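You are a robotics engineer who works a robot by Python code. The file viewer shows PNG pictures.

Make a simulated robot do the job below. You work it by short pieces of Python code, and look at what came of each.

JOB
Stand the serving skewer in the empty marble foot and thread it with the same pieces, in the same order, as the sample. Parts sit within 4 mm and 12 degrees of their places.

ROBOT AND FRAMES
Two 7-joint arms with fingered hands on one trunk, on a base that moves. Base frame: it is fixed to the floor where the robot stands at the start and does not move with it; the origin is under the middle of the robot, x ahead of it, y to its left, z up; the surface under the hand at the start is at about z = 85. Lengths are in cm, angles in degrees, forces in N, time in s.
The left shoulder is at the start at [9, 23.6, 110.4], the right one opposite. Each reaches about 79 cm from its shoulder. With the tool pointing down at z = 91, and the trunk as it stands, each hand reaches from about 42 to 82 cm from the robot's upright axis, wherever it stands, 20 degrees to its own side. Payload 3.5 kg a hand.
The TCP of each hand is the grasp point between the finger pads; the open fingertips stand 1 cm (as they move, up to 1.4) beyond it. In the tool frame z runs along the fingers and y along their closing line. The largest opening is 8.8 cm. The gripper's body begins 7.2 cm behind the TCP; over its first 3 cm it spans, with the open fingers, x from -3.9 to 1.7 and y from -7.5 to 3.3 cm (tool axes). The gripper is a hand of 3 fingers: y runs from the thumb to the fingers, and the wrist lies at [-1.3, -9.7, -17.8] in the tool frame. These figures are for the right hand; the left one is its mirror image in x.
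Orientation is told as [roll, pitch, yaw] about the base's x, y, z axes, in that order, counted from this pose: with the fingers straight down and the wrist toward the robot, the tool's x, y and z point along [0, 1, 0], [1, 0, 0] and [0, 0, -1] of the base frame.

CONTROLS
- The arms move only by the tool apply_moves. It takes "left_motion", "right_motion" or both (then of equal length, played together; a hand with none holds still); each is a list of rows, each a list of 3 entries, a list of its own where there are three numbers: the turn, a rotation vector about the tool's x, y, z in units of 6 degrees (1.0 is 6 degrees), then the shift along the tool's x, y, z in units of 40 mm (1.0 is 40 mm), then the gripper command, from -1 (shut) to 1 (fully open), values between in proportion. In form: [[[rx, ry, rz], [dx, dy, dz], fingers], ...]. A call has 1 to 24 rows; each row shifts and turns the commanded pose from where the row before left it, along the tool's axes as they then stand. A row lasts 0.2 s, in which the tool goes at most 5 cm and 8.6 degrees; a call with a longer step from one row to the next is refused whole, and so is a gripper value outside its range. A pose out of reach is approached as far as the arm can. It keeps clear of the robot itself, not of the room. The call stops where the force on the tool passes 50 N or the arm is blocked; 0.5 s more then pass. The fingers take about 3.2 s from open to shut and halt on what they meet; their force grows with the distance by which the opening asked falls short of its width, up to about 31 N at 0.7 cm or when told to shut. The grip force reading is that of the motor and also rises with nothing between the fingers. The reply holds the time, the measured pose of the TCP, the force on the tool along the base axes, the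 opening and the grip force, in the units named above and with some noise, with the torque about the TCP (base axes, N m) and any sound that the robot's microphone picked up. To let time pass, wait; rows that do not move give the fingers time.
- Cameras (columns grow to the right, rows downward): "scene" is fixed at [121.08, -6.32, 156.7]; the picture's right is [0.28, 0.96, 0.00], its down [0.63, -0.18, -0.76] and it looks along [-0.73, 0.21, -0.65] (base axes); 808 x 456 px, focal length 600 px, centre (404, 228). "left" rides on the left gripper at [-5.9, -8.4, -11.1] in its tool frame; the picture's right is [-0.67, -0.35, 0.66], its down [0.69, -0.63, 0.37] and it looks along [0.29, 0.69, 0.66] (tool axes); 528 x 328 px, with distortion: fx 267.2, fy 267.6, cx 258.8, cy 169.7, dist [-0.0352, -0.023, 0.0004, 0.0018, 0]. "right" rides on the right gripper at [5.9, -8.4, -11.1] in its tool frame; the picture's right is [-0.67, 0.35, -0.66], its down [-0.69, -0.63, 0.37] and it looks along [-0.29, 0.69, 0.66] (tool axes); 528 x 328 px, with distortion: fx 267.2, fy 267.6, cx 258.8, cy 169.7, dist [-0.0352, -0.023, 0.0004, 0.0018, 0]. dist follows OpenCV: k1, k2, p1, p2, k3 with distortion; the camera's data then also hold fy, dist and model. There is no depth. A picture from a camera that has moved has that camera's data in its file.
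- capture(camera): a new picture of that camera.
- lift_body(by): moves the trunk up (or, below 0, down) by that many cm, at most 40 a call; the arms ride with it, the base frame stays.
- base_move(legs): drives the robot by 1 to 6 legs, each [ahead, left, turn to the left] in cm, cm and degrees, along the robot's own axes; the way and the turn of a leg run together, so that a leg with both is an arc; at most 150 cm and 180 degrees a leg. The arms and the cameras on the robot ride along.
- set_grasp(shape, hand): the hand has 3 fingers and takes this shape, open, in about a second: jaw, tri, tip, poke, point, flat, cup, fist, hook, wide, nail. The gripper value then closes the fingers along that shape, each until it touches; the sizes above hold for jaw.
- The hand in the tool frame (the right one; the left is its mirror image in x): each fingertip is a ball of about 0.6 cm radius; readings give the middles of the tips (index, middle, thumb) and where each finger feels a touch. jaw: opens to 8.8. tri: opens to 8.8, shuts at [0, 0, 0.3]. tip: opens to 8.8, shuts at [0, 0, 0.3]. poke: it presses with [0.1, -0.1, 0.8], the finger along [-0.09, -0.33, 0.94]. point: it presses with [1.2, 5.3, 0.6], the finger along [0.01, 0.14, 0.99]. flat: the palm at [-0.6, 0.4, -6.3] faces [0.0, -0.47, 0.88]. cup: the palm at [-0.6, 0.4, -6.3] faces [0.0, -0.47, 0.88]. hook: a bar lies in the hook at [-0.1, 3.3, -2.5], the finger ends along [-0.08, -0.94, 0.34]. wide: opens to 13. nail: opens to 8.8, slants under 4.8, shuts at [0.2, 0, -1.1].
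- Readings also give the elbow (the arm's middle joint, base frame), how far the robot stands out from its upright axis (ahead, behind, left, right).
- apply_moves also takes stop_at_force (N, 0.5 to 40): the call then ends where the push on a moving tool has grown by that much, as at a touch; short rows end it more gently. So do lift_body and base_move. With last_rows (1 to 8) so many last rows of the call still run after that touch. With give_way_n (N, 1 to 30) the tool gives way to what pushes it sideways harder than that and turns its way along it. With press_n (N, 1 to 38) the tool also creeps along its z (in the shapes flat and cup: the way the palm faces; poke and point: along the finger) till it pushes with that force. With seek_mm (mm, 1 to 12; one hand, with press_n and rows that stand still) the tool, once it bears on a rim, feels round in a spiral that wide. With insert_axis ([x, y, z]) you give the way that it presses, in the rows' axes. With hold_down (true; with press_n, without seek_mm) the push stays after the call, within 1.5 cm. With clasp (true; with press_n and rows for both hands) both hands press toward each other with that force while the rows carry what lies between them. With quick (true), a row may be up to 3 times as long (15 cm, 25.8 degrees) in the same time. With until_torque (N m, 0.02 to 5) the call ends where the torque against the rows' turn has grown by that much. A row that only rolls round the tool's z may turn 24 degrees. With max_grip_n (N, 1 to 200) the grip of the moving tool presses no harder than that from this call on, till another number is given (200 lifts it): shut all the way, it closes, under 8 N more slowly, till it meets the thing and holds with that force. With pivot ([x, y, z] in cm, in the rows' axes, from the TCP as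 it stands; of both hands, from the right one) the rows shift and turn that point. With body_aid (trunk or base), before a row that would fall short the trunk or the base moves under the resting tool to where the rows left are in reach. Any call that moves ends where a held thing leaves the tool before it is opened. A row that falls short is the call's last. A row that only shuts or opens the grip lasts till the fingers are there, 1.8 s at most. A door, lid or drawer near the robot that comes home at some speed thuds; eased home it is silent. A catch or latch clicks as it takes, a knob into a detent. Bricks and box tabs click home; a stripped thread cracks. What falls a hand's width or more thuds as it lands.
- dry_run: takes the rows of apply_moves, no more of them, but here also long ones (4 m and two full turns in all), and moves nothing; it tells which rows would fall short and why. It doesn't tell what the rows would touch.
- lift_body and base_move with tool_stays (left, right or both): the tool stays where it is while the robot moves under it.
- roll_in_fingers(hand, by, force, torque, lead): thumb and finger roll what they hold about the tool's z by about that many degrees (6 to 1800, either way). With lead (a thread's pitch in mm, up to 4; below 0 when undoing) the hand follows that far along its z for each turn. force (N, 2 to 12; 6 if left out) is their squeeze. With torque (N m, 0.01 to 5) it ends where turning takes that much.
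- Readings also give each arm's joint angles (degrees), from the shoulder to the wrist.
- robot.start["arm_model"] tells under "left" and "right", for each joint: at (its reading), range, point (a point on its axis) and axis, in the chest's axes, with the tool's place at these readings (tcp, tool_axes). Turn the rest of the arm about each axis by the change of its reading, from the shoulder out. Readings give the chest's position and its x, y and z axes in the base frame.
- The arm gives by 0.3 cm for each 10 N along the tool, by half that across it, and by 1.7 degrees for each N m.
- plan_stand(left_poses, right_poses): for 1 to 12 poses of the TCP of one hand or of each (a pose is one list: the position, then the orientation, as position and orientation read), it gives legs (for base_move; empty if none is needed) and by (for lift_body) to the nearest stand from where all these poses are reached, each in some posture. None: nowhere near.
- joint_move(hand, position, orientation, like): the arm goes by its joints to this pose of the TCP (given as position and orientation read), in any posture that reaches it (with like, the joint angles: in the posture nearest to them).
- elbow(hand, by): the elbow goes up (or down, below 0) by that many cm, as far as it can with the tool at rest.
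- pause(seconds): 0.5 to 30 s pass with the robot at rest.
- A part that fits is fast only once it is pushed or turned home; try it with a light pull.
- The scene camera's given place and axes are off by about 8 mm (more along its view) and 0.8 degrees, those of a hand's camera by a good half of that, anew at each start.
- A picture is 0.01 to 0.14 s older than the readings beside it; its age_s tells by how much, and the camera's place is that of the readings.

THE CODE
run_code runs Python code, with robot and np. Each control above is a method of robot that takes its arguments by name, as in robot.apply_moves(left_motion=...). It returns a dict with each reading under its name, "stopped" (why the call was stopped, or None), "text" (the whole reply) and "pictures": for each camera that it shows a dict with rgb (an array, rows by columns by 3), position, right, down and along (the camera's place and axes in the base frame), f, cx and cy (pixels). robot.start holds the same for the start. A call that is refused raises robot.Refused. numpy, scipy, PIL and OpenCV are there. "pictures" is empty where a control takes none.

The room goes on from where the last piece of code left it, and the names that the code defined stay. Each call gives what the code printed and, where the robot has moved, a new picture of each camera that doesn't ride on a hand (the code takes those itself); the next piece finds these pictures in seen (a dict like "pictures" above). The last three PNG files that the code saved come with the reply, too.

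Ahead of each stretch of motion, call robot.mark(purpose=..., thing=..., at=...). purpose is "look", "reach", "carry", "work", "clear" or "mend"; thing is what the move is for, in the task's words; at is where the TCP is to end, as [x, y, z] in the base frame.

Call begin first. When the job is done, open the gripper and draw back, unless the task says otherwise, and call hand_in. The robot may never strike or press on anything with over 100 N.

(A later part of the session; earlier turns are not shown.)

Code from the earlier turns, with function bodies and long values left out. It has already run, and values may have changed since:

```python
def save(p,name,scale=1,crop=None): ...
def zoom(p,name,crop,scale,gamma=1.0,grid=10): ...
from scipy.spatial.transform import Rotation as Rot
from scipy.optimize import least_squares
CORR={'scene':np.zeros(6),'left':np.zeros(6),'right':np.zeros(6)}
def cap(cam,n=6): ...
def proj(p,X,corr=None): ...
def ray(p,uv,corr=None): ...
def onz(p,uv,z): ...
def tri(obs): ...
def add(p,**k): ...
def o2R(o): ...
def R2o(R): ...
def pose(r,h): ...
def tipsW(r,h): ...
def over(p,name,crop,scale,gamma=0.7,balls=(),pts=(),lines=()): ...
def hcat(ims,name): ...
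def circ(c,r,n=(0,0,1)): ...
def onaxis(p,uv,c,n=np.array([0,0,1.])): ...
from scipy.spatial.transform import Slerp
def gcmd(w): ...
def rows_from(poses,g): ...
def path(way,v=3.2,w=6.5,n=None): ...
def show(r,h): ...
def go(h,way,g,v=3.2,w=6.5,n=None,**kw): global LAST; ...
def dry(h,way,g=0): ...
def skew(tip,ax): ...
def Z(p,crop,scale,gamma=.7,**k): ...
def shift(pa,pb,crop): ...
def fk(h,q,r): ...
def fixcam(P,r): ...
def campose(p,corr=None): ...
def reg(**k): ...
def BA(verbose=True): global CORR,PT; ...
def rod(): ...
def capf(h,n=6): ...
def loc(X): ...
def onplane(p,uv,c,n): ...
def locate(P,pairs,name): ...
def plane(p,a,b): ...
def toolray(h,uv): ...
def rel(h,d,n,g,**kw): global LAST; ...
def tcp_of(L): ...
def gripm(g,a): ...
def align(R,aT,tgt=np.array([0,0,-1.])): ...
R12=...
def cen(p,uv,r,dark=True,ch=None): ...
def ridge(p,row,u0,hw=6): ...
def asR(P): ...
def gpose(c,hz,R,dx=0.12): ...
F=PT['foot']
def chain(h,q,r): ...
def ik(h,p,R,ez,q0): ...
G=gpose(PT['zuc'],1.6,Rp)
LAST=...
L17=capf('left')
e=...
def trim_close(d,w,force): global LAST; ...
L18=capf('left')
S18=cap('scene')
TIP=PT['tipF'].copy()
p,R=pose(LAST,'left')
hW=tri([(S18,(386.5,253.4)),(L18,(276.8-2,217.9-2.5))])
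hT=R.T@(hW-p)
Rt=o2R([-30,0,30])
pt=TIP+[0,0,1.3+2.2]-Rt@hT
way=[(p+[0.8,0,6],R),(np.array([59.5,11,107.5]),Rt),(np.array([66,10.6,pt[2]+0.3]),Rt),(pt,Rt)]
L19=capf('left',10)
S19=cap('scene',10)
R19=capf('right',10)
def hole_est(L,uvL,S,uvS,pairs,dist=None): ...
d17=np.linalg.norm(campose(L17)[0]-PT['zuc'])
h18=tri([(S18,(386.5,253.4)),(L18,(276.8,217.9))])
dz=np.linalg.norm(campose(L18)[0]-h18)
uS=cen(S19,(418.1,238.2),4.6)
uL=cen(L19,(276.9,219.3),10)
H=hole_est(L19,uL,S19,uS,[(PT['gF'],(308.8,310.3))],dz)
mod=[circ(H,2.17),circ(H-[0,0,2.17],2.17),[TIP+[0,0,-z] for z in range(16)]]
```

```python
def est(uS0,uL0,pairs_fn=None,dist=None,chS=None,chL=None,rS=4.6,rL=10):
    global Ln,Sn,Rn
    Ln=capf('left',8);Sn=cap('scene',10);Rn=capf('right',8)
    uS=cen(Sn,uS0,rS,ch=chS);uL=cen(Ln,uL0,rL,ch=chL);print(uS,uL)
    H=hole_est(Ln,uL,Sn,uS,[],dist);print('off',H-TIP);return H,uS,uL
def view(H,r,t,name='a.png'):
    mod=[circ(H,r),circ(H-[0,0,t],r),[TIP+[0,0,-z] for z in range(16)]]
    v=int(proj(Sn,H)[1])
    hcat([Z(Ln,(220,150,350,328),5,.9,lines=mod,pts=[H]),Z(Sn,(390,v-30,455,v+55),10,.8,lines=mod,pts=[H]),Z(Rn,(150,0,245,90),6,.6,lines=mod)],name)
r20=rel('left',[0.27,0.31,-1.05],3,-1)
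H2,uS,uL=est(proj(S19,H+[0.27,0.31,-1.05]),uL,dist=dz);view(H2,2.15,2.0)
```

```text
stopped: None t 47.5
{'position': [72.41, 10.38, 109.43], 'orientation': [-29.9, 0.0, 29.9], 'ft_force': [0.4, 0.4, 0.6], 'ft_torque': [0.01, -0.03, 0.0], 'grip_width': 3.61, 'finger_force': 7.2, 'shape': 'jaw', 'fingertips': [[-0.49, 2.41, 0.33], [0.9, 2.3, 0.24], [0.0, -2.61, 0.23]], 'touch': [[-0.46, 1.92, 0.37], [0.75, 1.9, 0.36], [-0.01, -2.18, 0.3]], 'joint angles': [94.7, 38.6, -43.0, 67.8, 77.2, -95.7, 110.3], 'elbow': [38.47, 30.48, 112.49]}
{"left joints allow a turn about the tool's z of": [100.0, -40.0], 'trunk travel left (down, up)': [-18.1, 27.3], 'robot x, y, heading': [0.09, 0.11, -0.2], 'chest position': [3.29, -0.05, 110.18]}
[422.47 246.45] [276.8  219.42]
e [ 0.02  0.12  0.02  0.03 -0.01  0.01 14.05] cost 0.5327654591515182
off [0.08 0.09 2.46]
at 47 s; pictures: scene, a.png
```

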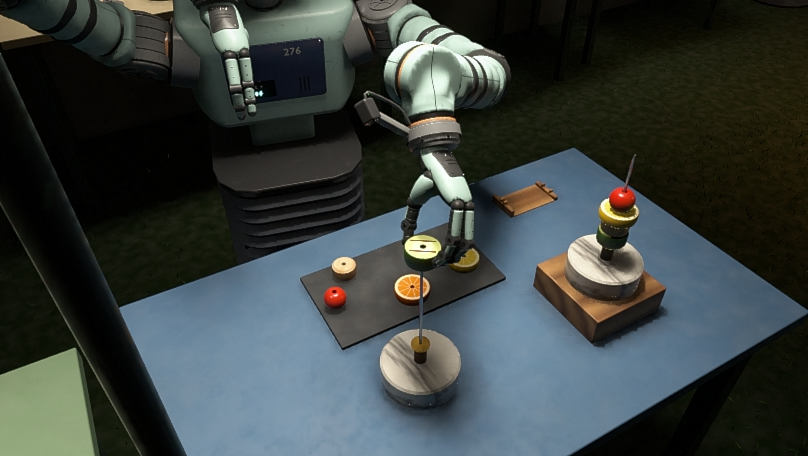

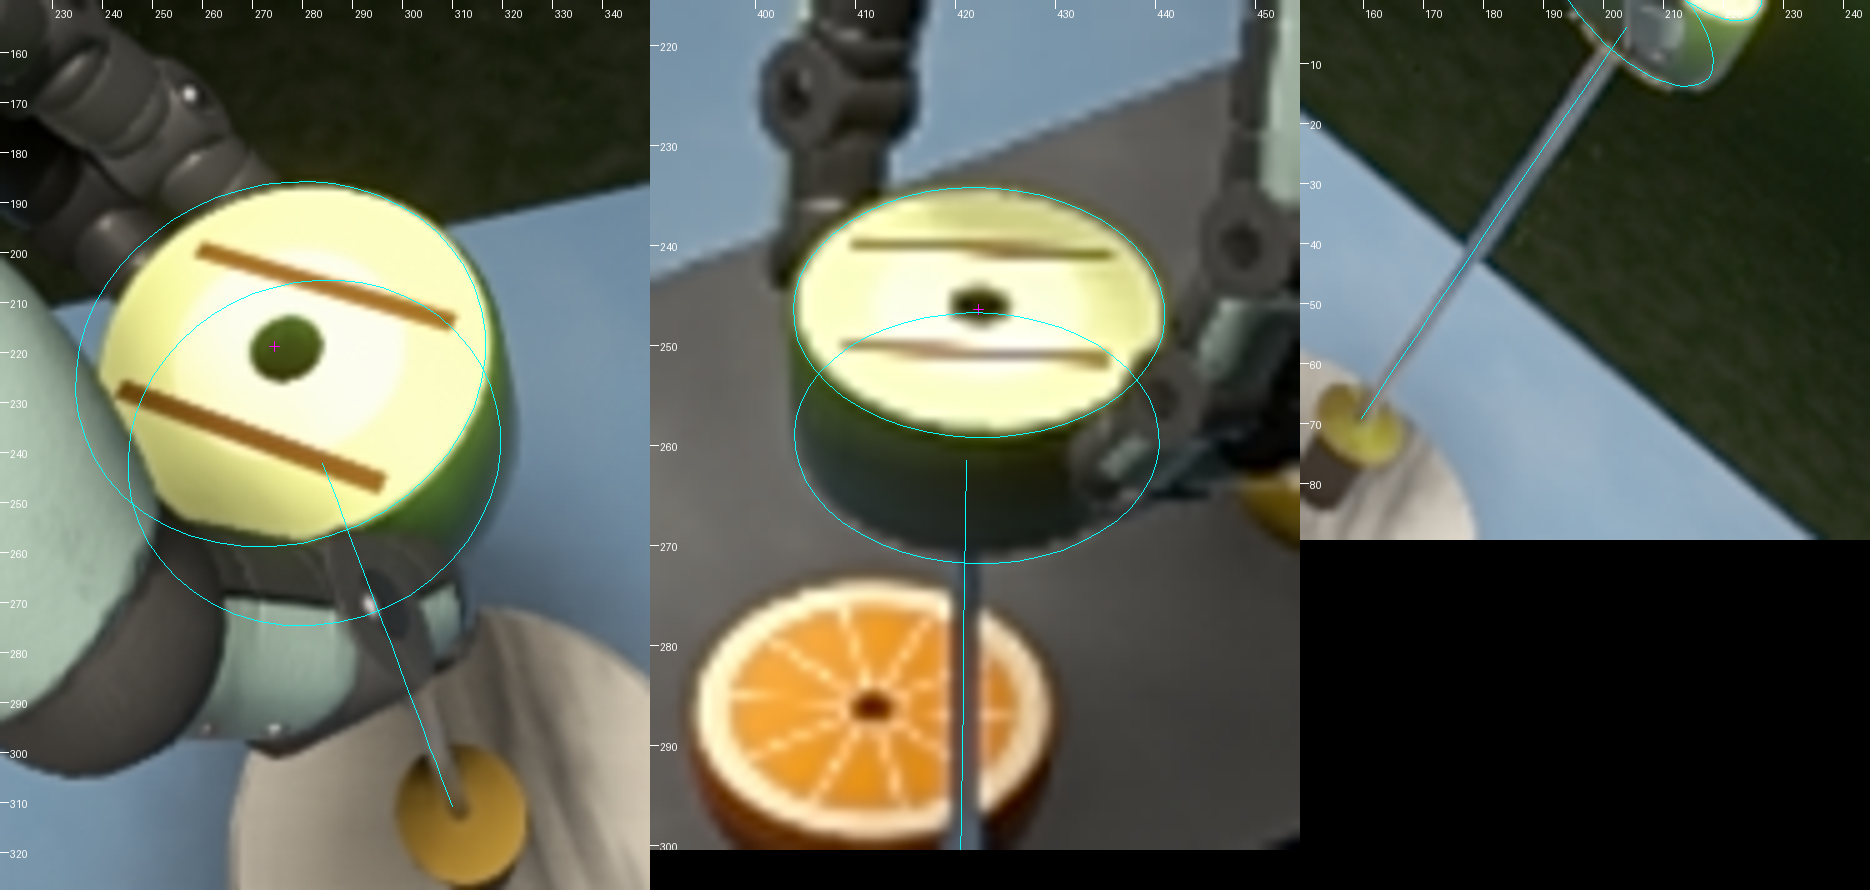

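```python
def steps(ds,g=-1,**kw):
    global LAST
    p,R=pose(LAST,'left')
    LAST=robot.apply_moves(left_motion=[[[0,0,0],(R.T@np.array(d,float)/4).tolist(),g] for d in ds],**kw);show(LAST,'left');return LAST
r21=steps([[-0.05,-0.07,-0.3]]+[[0,0,-0.45]]*8,stop_at_force=2.5)
H3,uS,uL=est(proj(S19,H2+pose(r21,'left')[0]-pose(r20,'left')[0]),uL,dist=dz);view(H3,2.15,2.0)
```

```text
stopped: None t 49.7
{'position': [72.6, 10.3, 105.23], 'orientation': [-29.9, 0.0, 29.9], 'ft_force': [0.0, 0.1, -1.0], 'ft_torque': [0.02, -0.03, 0.01], 'grip_width': 3.56, 'finger_force': 7.0, 'shape': 'jaw', 'fingertips': [[-0.49, 2.41, 0.33], [0.9, 2.3, 0.24], [0.0, -2.61, 0.23]], 'touch': [[-0.5, 2.02, 0.37], [0.83, 1.9, 0.4], [-0.05, -2.24, 0.28]], 'joint angles': [90.1, 38.3, -44.1, 70.2, 73.2, -91.9, 111.0], 'elbow': [38.28, 31.19, 109.82]}
{"left joints allow a turn about the tool's z of": [100.0, -50.0], 'trunk travel left (down, up)': [-18.1, 27.3], 'robot x, y, heading': [0.09, 0.11, -0.2], 'chest position': [3.29, -0.05, 110.18]}
[421.41 271.78] [276.39 218.02]
e [-0.1   0.09  0.13  0.03  0.01  0.02 13.99] cost 1.3928109134140982
off [ 0.17 -0.01 -1.55]
at 50 s; pictures: scene, a.png
```

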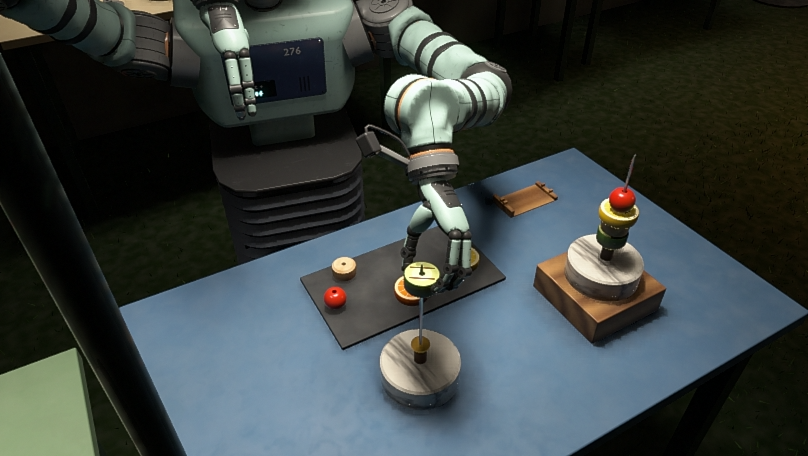

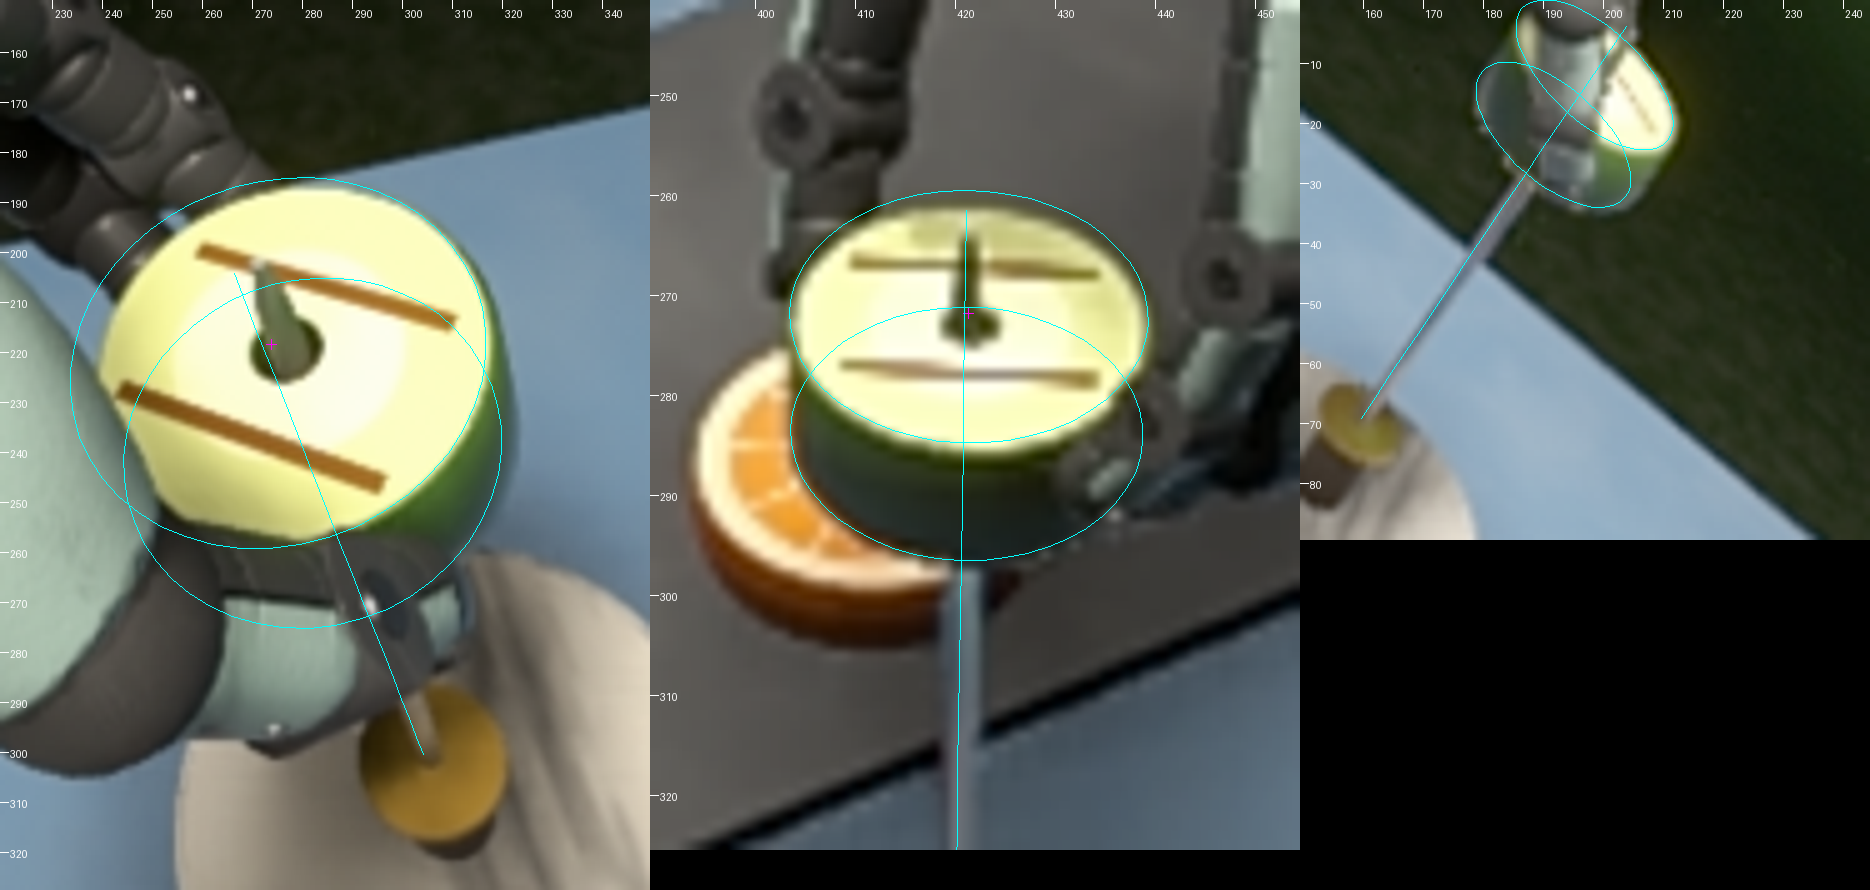

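```python
r22=steps([[-0.07,0,-0.5]]*3+[[0,0,-0.5]]*19+[[0,0,-0.25]],stop_at_force=4)
H4,uS,uL=est(proj(S19,H3+pose(r22,'left')[0]-pose(r21,'left')[0]),uL,dist=dz);print(H4-PT['gF'])
hcat([Z(Ln,(120,0,400,328),3,.9),Z(Sn,(380,240,480,390),6,.8),Z(Rn,(130,0,225,110),6,.6)],'a.png')
```

```text
stopped: None t 54.7
{'position': [72.24, 10.4, 94.2], 'orientation': [-29.9, 0.0, 29.9], 'ft_force': [0.6, -0.1, 0.1], 'ft_torque': [0.01, -0.02, -0.01], 'grip_width': 3.56, 'finger_force': 7.1, 'shape': 'jaw', 'fingertips': [[-0.49, 2.41, 0.33], [0.9, 2.3, 0.24], [0.06, -2.57, 0.27]], 'touch': [[-0.48, 2.06, 0.33], [0.82, 1.86, 0.45], [0.04, -2.2, 0.39]], 'joint angles': [78.4, 37.1, -46.9, 74.4, 61.4, -81.4, 112.2], 'elbow': [37.29, 32.81, 104.1]}
{"left joints allow a turn about the tool's z of": [50.0, -60.0], 'trunk travel left (down, up)': [-18.1, 27.3], 'robot x, y, heading': [0.09, 0.11, -0.2], 'chest position': [3.28, -0.05, 110.18]}
[420.35 329.51] [276.66 217.68]
e [-0.11  0.1   0.11  0.03  0.01  0.02 14.  ] cost 1.295133679149217
off [ -0.17   0.08 -12.6 ]
[-0.13  0.07  2.53]
at 55 s; pictures: scene
```

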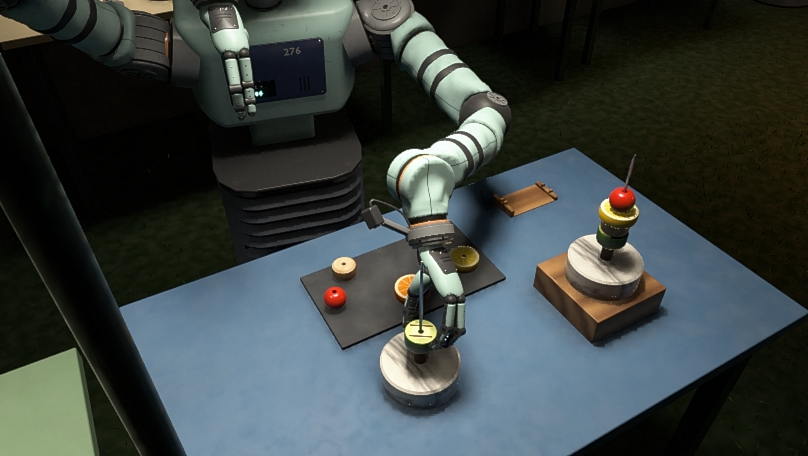

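View /workdir/runs/start0/a.png

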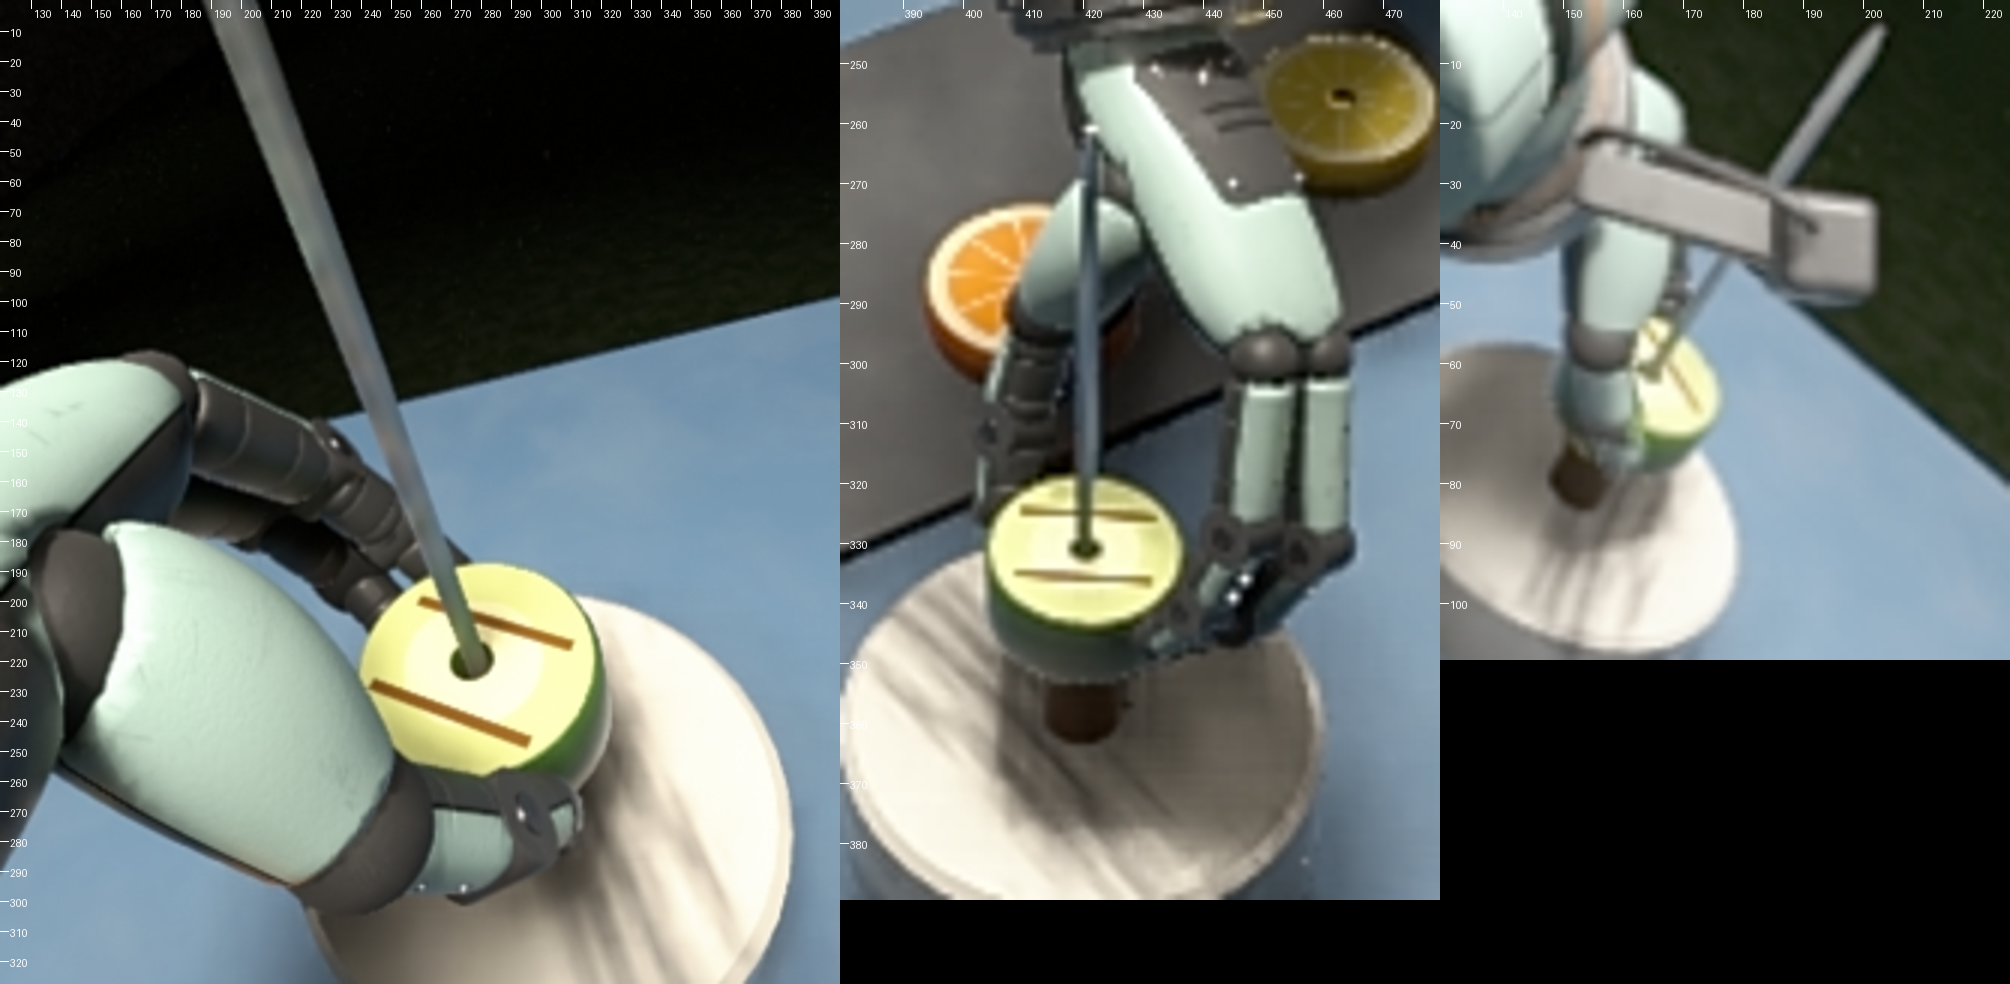

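```python
def release_to(w_rel,w_next,Gn,Rn_,thing,thing_next,mid,hz=3.5):
    global LAST
    p,R=pose(LAST,'left');hx=R[:,0]*[1,1,0];hx/=np.linalg.norm(hx)
    robot.mark(purpose='clear',thing=thing,at=p.tolist())
    LAST=robot.apply_moves(left_motion=[[[0,0,0],[0,0,0],gcmd(w_rel)]]);print('opened',LAST['left_grip_width'],LAST.get('left_touch'),LAST['stopped'])
    p,R=pose(LAST,'left')
    way=[(p+hx*4.2+[0,0,1.5],R),(np.array(mid,float),Slerp([0,1],Rot.from_matrix([R,Rn_]))(.5).as_matrix()),(Gn+[1.2,0.4,hz+1.6],Rn_),(Gn+[0,0,hz],Rn_)]
    n=len(path([(p,R)]+way,2.6,5))-1
    robot.mark(purpose='reach',thing=thing_next,at=Gn.tolist())
    return go('left',way,[gcmd(w_rel)]*3+[gcmd(w_next)]*(n-3),v=2.6,w=5)
steps([[0.04,-0.03,-0.22]],stop_at_force=3)
Rp=o2R([-30,0,20]);G=gpose(PT['mush'],1.7,Rp)
r23=release_to(5.6,5.6,G,Rp,'zucchini slice','mushroom',(62,12,96))
L23=capf('left',8);S23=cap('scene',10);R23=capf('right',10)
Z(L23,(0,0,528,328),3,.9,pts=[PT[k] for k in('mush','tom','orange','A','B')]).save('a.png')
hcat([Z(S23,(390,245,450,375),8,.8,pts=[TIP]),Z(R23,(130,0,220,110),9,.8,pts=[TIP])],'b.png')
```

```text
stopped: None t 55.3
{'position': [72.27, 10.32, 93.99], 'orientation': [-29.9, 0.0, 29.9], 'ft_force': [-0.3, -0.5, -0.6], 'ft_torque': [-0.02, -0.01, 0.02], 'grip_width': 3.56, 'finger_force': 7.0, 'shape': 'jaw', 'fingertips': [[-0.49, 2.41, 0.33], [0.9, 2.3, 0.24], [0.06, -2.57, 0.27]], 'touch': [[-0.49, 1.96, 0.22], [0.81, 1.87, 0.33], [0.07, -2.24, 0.29]], 'joint angles': [78.3, 36.9, -47.0, 74.2, 61.1, -81.1, 112.2], 'elbow': [37.06, 32.64, 103.61]}
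{"left joints allow a turn about the tool's z of": [50.0, -60.0], 'trunk travel left (down, up)': [-18.1, 27.3], 'robot x, y, heading': [0.09, 0.11, -0.2], 'chest position': [3.29, -0.05, 110.18]}
opened 5.81 None None
stopped: None t 59.7
{'position': [49.51, 4.25, 90.98], 'orientation': [-30.2, 0.0, 19.7], 'ft_force': [0.4, -0.4, 0.5], 'ft_torque': [-0.01, 0.0, 0.01], 'grip_width': 5.78, 'finger_force': 0.0, 'shape': 'jaw', 'fingertips': [[-0.49, 3.42, 0.36], [1.0, 3.27, 0.35], [0.01, -3.47, 0.38]], 'joint angles': [66.8, 45.9, -54.6, 127.6, 64.7, -107.5, 148.3], 'elbow': [33.16, 38.33, 99.66]}
{"left joints allow a turn about the tool's z of": [360.0, -20.0], 'trunk travel left (down, up)': [-18.1, 27.3], 'robot x, y, heading': [0.09, 0.11, -0.2], 'chest position': [3.32, 0.02, 110.12]}
target [49.69  4.08 91.  ] [-30.   0.  20.]
at 60 s; pictures: scene, a.png, b.png
```

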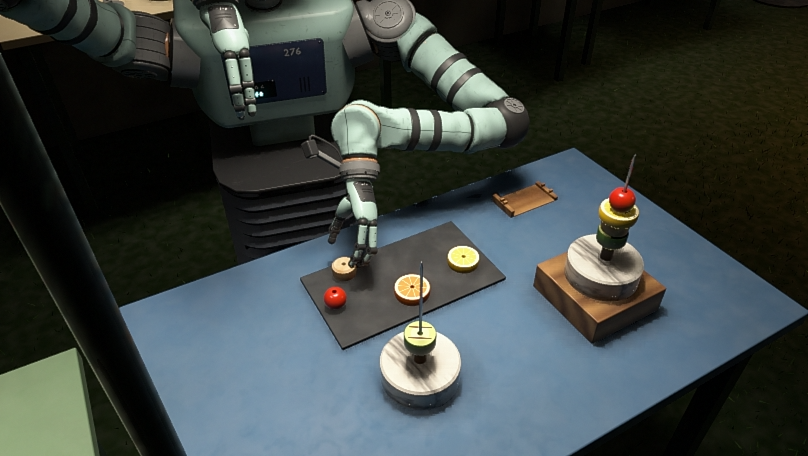

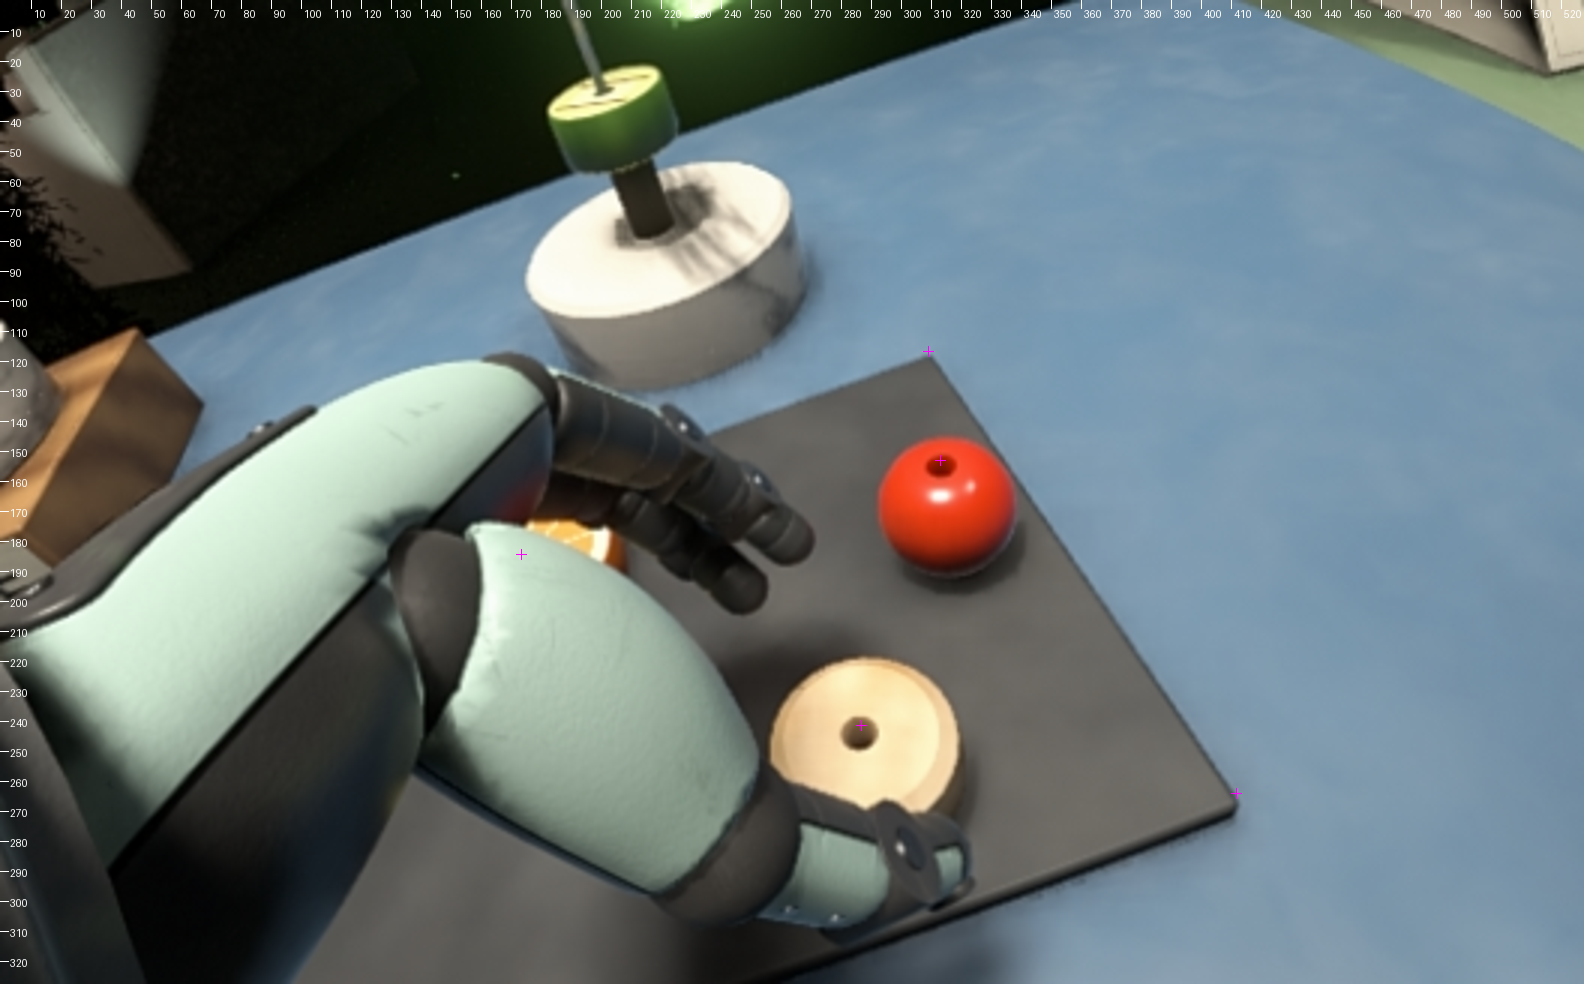

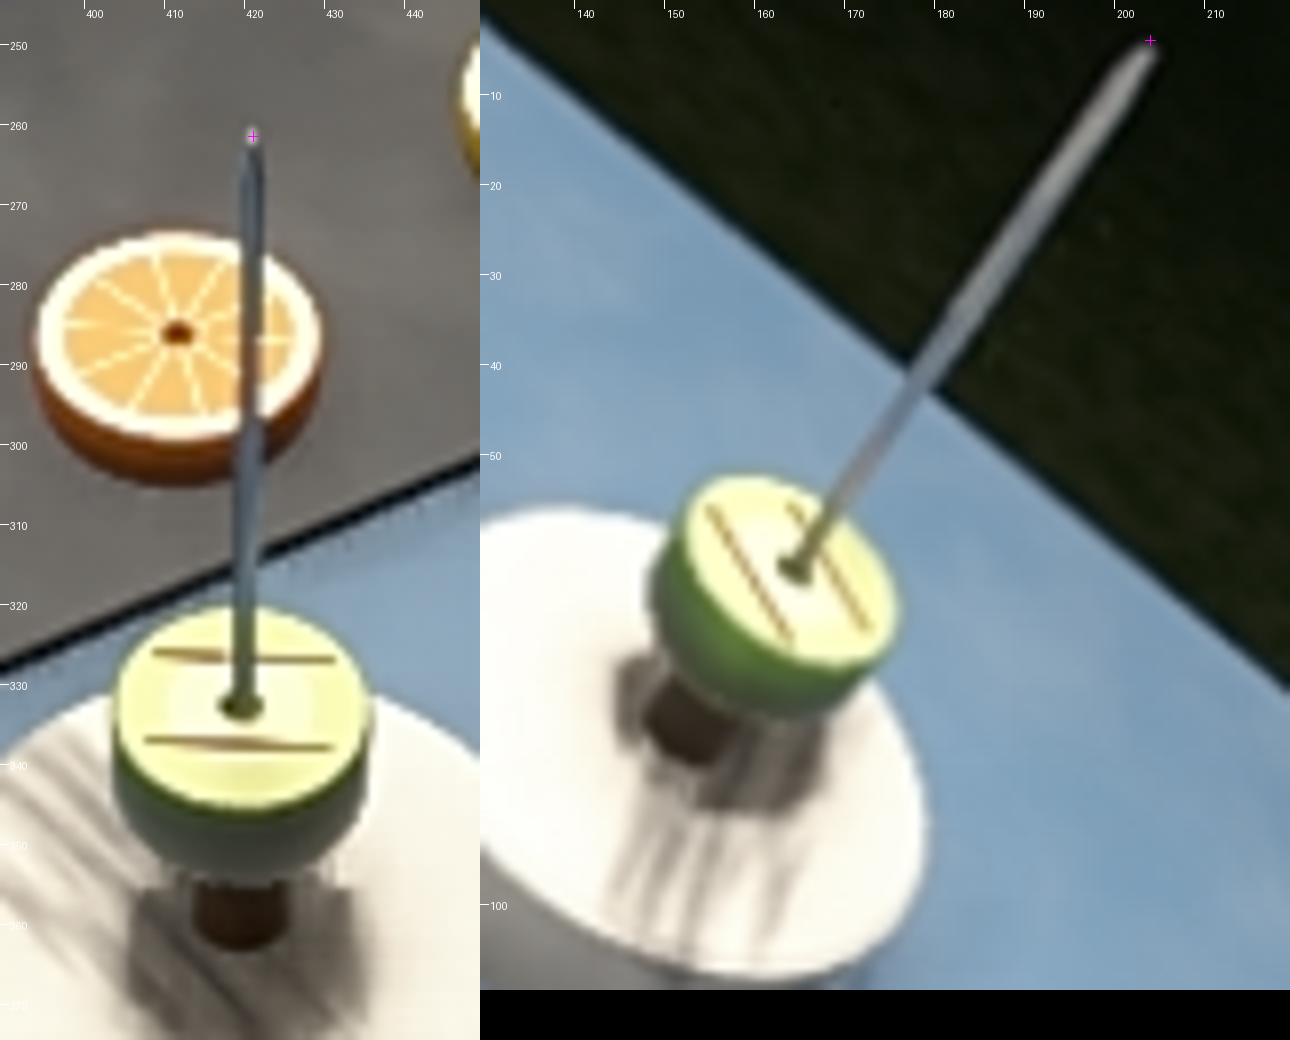

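```python
print('zuc top',tri([(S23,(419.7,332.6)),(R23,(164.3,62.6))])-F)
e=locate(L23,[(PT['mush'],(286,243.7)),(PT['tom'],(313.2,154.6)),(PT['B'],(310,117.3)),(PT['A'],(413,266.5))],'L23')
r24=go('left',[(G-e[:3],Rp)],gcmd(5.6),v=1.2)
L24=capf('left')
u1=cen(L24,proj(L24,PT['mush']-e[:3]),10.5,ch=1);u2=cen(L24,proj(L24,PT['tom']-e[:3]),7.5,ch=0);print(u1,u2)
e=locate(L24,[(PT['mush'],u1),(PT['tom'],u2)],'L24')
d=G-pose(LAST,'left')[0]-e[:3]
assert np.linalg.norm(d)<0.6
r25=trim_close(d if np.linalg.norm(d)>0.2 else d*0,5.6,7)
L25=capf('left');S25=cap('scene')
hcat([Z(L24,(200,90,400,328),3,.9,pts=[PT[k] for k in('mush','tom')]),Z(L25,(200,90,400,328),3,.9),Z(S25,(310,215,400,310),7,.8)],'a.png')
```

```text
zuc top [-0.09 -0.07  5.39]
L23 [ 0.16 -0.03 -0.05  0.04 -0.07  0.07] 0.5488579737479427
stopped: None t 60.9
{'position': [49.82, 3.93, 87.53], 'orientation': [-30.1, 0.0, 20.2], 'ft_force': [-0.3, -0.1, -0.8], 'ft_torque': [0.0, -0.03, -0.03], 'grip_width': 5.78, 'finger_force': 0.0, 'shape': 'jaw', 'fingertips': [[-0.49, 3.42, 0.36], [1.0, 3.27, 0.35], [0.01, -3.47, 0.38]], 'joint angles': [63.2, 43.9, -57.2, 125.0, 57.5, -104.0, 146.4], 'elbow': [32.56, 37.69, 97.69]}
{"left joints allow a turn about the tool's z of": [350.0, -20.0], 'trunk travel left (down, up)': [-18.1, 27.3], 'robot x, y, heading': [0.09, 0.11, -0.2], 'chest position': [3.31, 0.02, 110.12]}
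target [49.54  4.11 87.55] [-30.   0.  20.]
[269.9  220.66] [304.64 123.01]
L24 [ 0.12 -0.05  0.14 -0.01 -0.05 -0.  ] 0.11254858710398707
trim [-0.25  0.2  -0.17]
stopped: None t 63.0
{'position': [49.53, 4.09, 87.43], 'orientation': [-30.1, 0.0, 20.1], 'ft_force': [0.2, 0.0, 0.7], 'mean force': [-0.09, 0.48, -0.13], 'ft_torque': [0.02, 0.0, -0.02], 'grip_width': 3.18, 'finger_force': 7.6, 'shape': 'jaw', 'fingertips': [[-0.55, 2.08, 0.32], [1.01, 1.86, 0.22], [-0.03, -2.68, 0.27]], 'touch': [[-0.48, 1.71, 0.36], [0.82, 1.66, 0.32], [-0.01, -2.19, 0.29]], 'joint angles': [62.7, 44.3, -57.2, 125.6, 57.2, -104.0, 146.5], 'elbow': [32.44, 38.23, 97.52]}
{"left joints allow a turn about the tool's z of": [350.0, -20.0], 'trunk travel left (down, up)': [-18.1, 27.3], 'robot x, y, heading': [0.09, 0.11, -0.2], 'chest position': [3.31, 0.02, 110.12]}
at 63 s; pictures: scene, a.png
```

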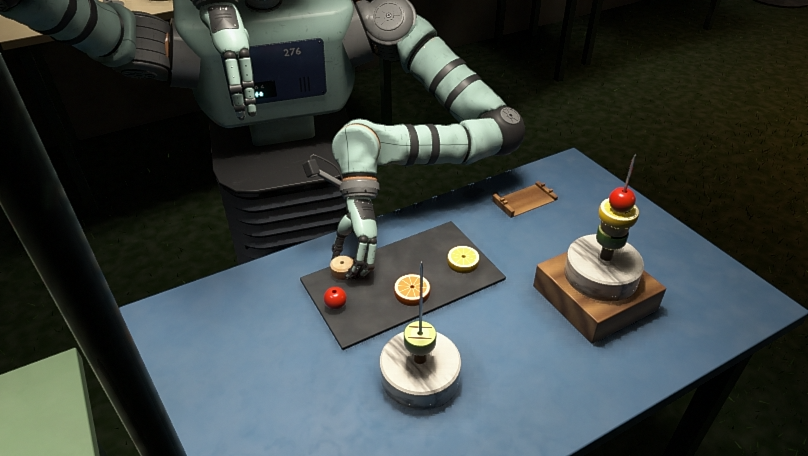

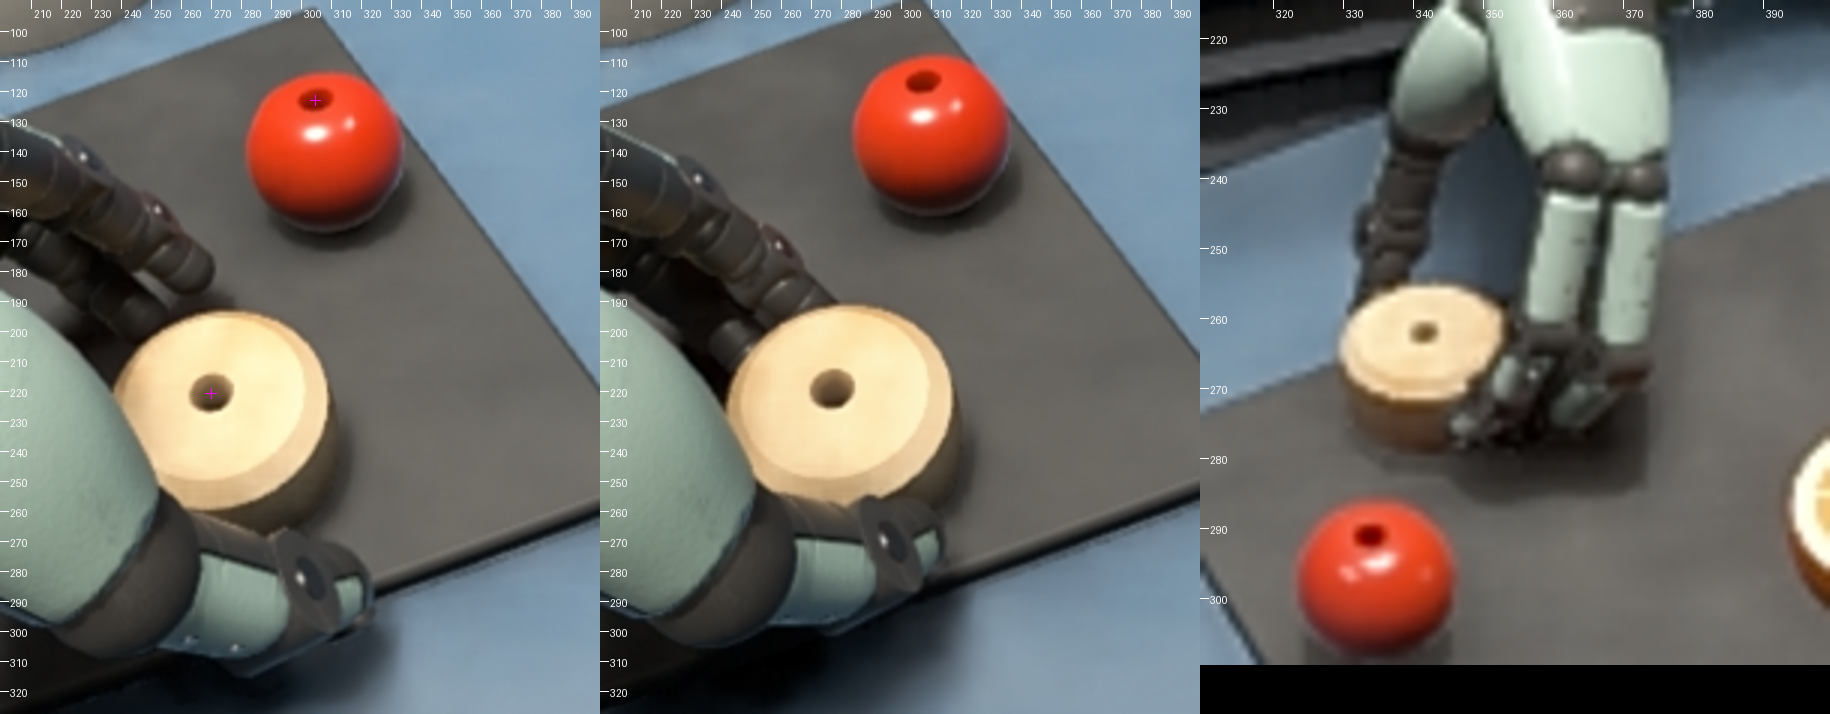

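```python
def inhand(L,uL,S,uS,pairs):
    p,R=L['tcp'];e=locate(L,pairs,'ih');h=tri([(S,uS),(L,uL)]);dist=np.linalg.norm(campose(L)[0]-h)
    o,d=toolray('left',uL);hT=o+d*dist;print('hole',h,dist,hT);return hT,dist
uL=cen(L25,(277,218.7),10.5,ch=1)
hT,dz=inhand(L25,uL,S25,cen(S25,(341.6,262),3.5),[(PT['tom'],cen(L25,(307.3,116.5),7.5,ch=0))])
def carry(hT,th,thing,zf,mid,Rt=Rt):
    p,R=pose(LAST,'left')
    pt=TIP+[0,-0.05,1.2+th]-Rt@hT
    u=(pt-p)*[1,1,0];u/=np.linalg.norm(u)
    way=[(p+u*0.9+[0,0,6],R),(np.array(mid,float),Rt),(pt-u*6+[0,0,0.3],Rt),(pt,Rt)]
    robot.mark(purpose='carry',thing=thing,at=[pt[0],pt[1],float(zf-(Rt@hT)[2])])
    return go('left',way,-1,v=3)
r26=carry(hT,2.45,'mushroom',F[2]+5.4+2.4,(59.5,8,107.5))
p,R=pose(LAST,'left')
H,uS,uL=est(proj(S19,p+R@hT+[0,.1,0]),uL,dist=dz,chL=1,rL=10.5,rS=5);view(H,1.95,2.4,'b.png')
```

```text
ih [ 0.07  0.03  0.09  0.   -0.03  0.01] 0.06824069354190954
hole [49.3   3.86 88.3 ] 13.832379409525611 [-0.5  -0.37 -0.61]
stopped: None t 66.2
{'position': [72.53, 10.57, 110.44], 'orientation': [-29.8, 0.2, 30.0], 'ft_force': [-0.9, -0.1, 0.7], 'ft_torque': [-0.03, -0.01, 0.01], 'grip_width': 3.16, 'finger_force': 6.8, 'shape': 'jaw', 'fingertips': [[-0.48, 1.98, 0.44], [1.01, 1.86, 0.22], [0.04, -2.64, 0.17]], 'touch': [[-0.45, 1.72, 0.35], [0.8, 1.59, 0.36], [0.0, -2.2, 0.32]], 'joint angles': [95.7, 37.8, -41.4, 66.0, 77.6, -97.4, 109.5], 'elbow': [38.44, 30.28, 112.9]}
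{"left joints allow a turn about the tool's z of": [100.0, -40.0], 'trunk travel left (down, up)': [-18.1, 27.3], 'robot x, y, heading': [0.09, 0.11, -0.2], 'chest position': [3.35, 0.01, 110.16]}
target [ 72.46  10.42 110.46] [-30.   0.  30.]
[421.01 240.63] [276.68 219.95]
e [ 0.05 -0.19 -0.13 -0.05  0.   -0.03 13.87] cost 1.9555177344809302
off [ 0.12 -0.09  3.46]
at 66 s; pictures: scene, b.png
```

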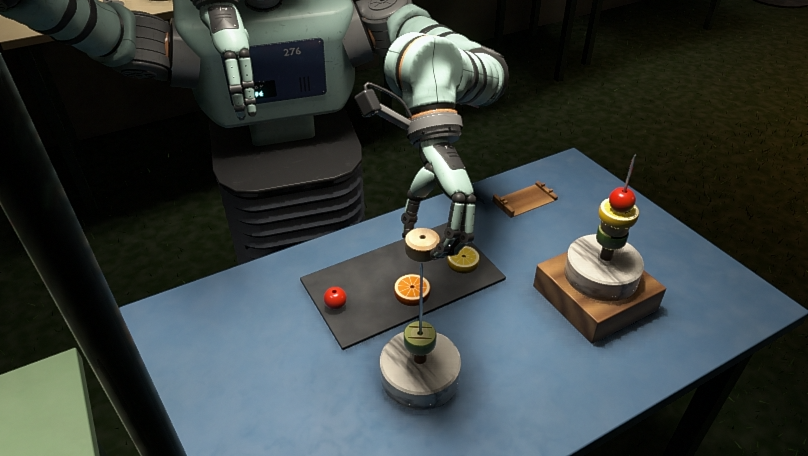

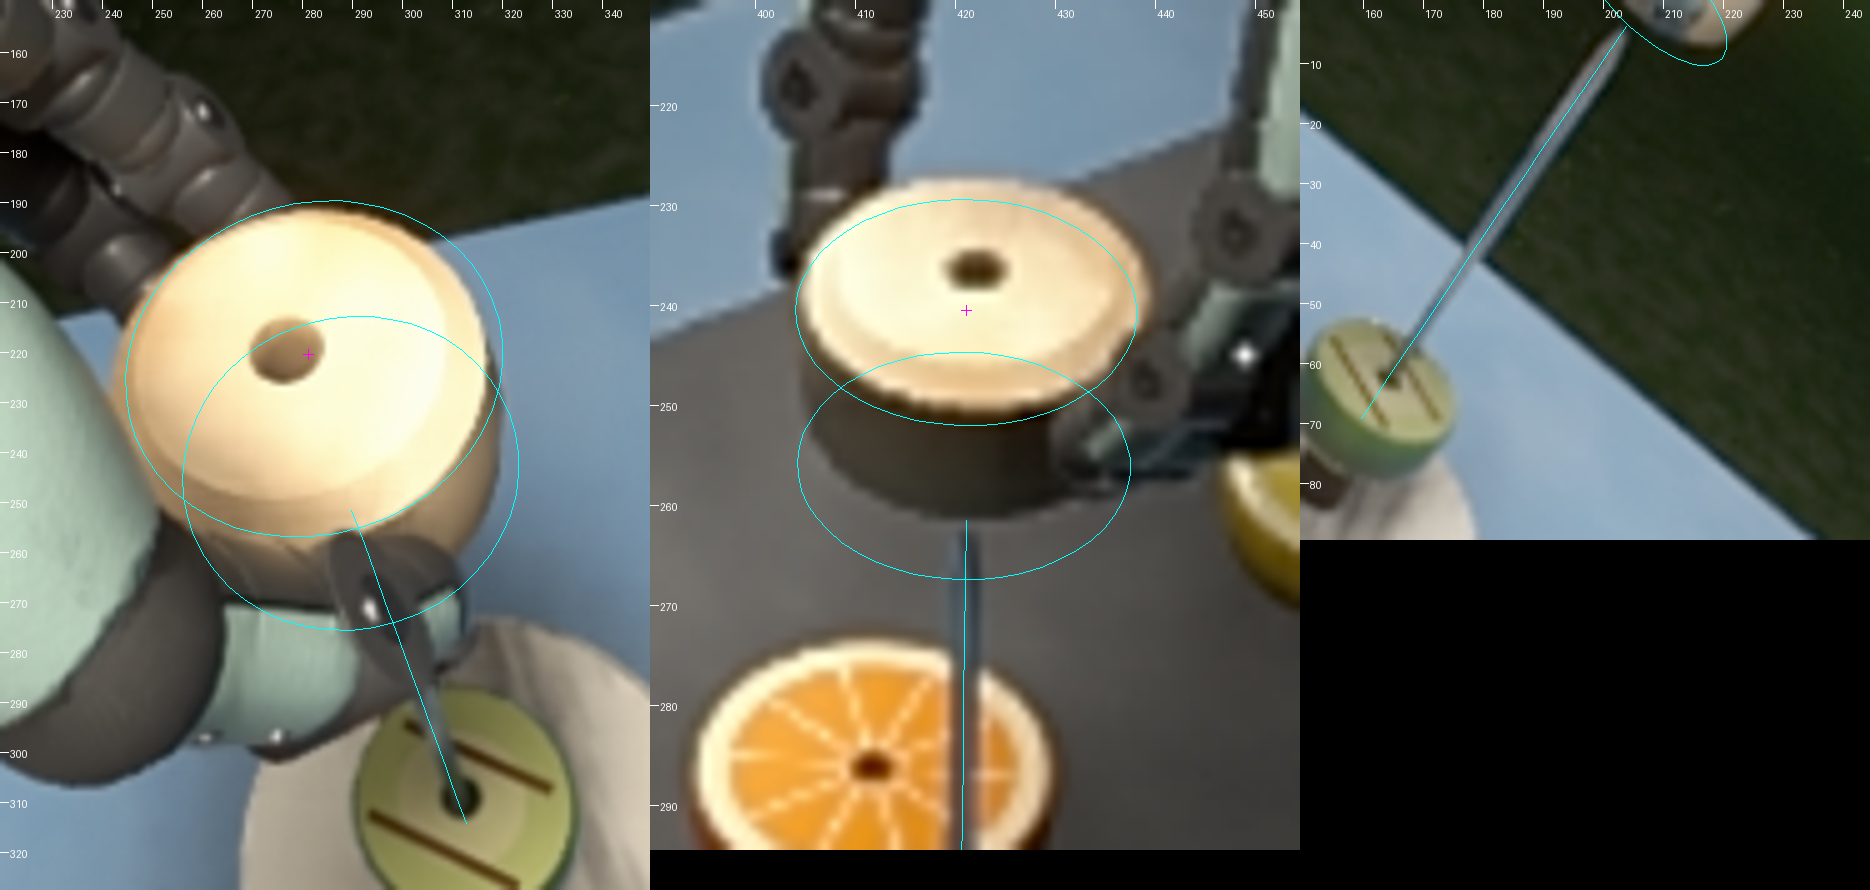

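```python
ZT=tri([(S23,(419.7,332.6)),(R23,(164.3,62.6))])
H=hole_est(Ln,np.array([276.8,219.6]),Sn,np.array([422.0,236.4]),[(ZT,(311.6,309))],dz);print(H-TIP)
view(H,1.95,2.3,'a.png')
```

```text
e [-0.13 -0.    0.15  0.02  0.    0.01 13.76] cost 1.7115445372544729
[-0.1   0.09  3.84]
at 66 s; pictures: a.png
```

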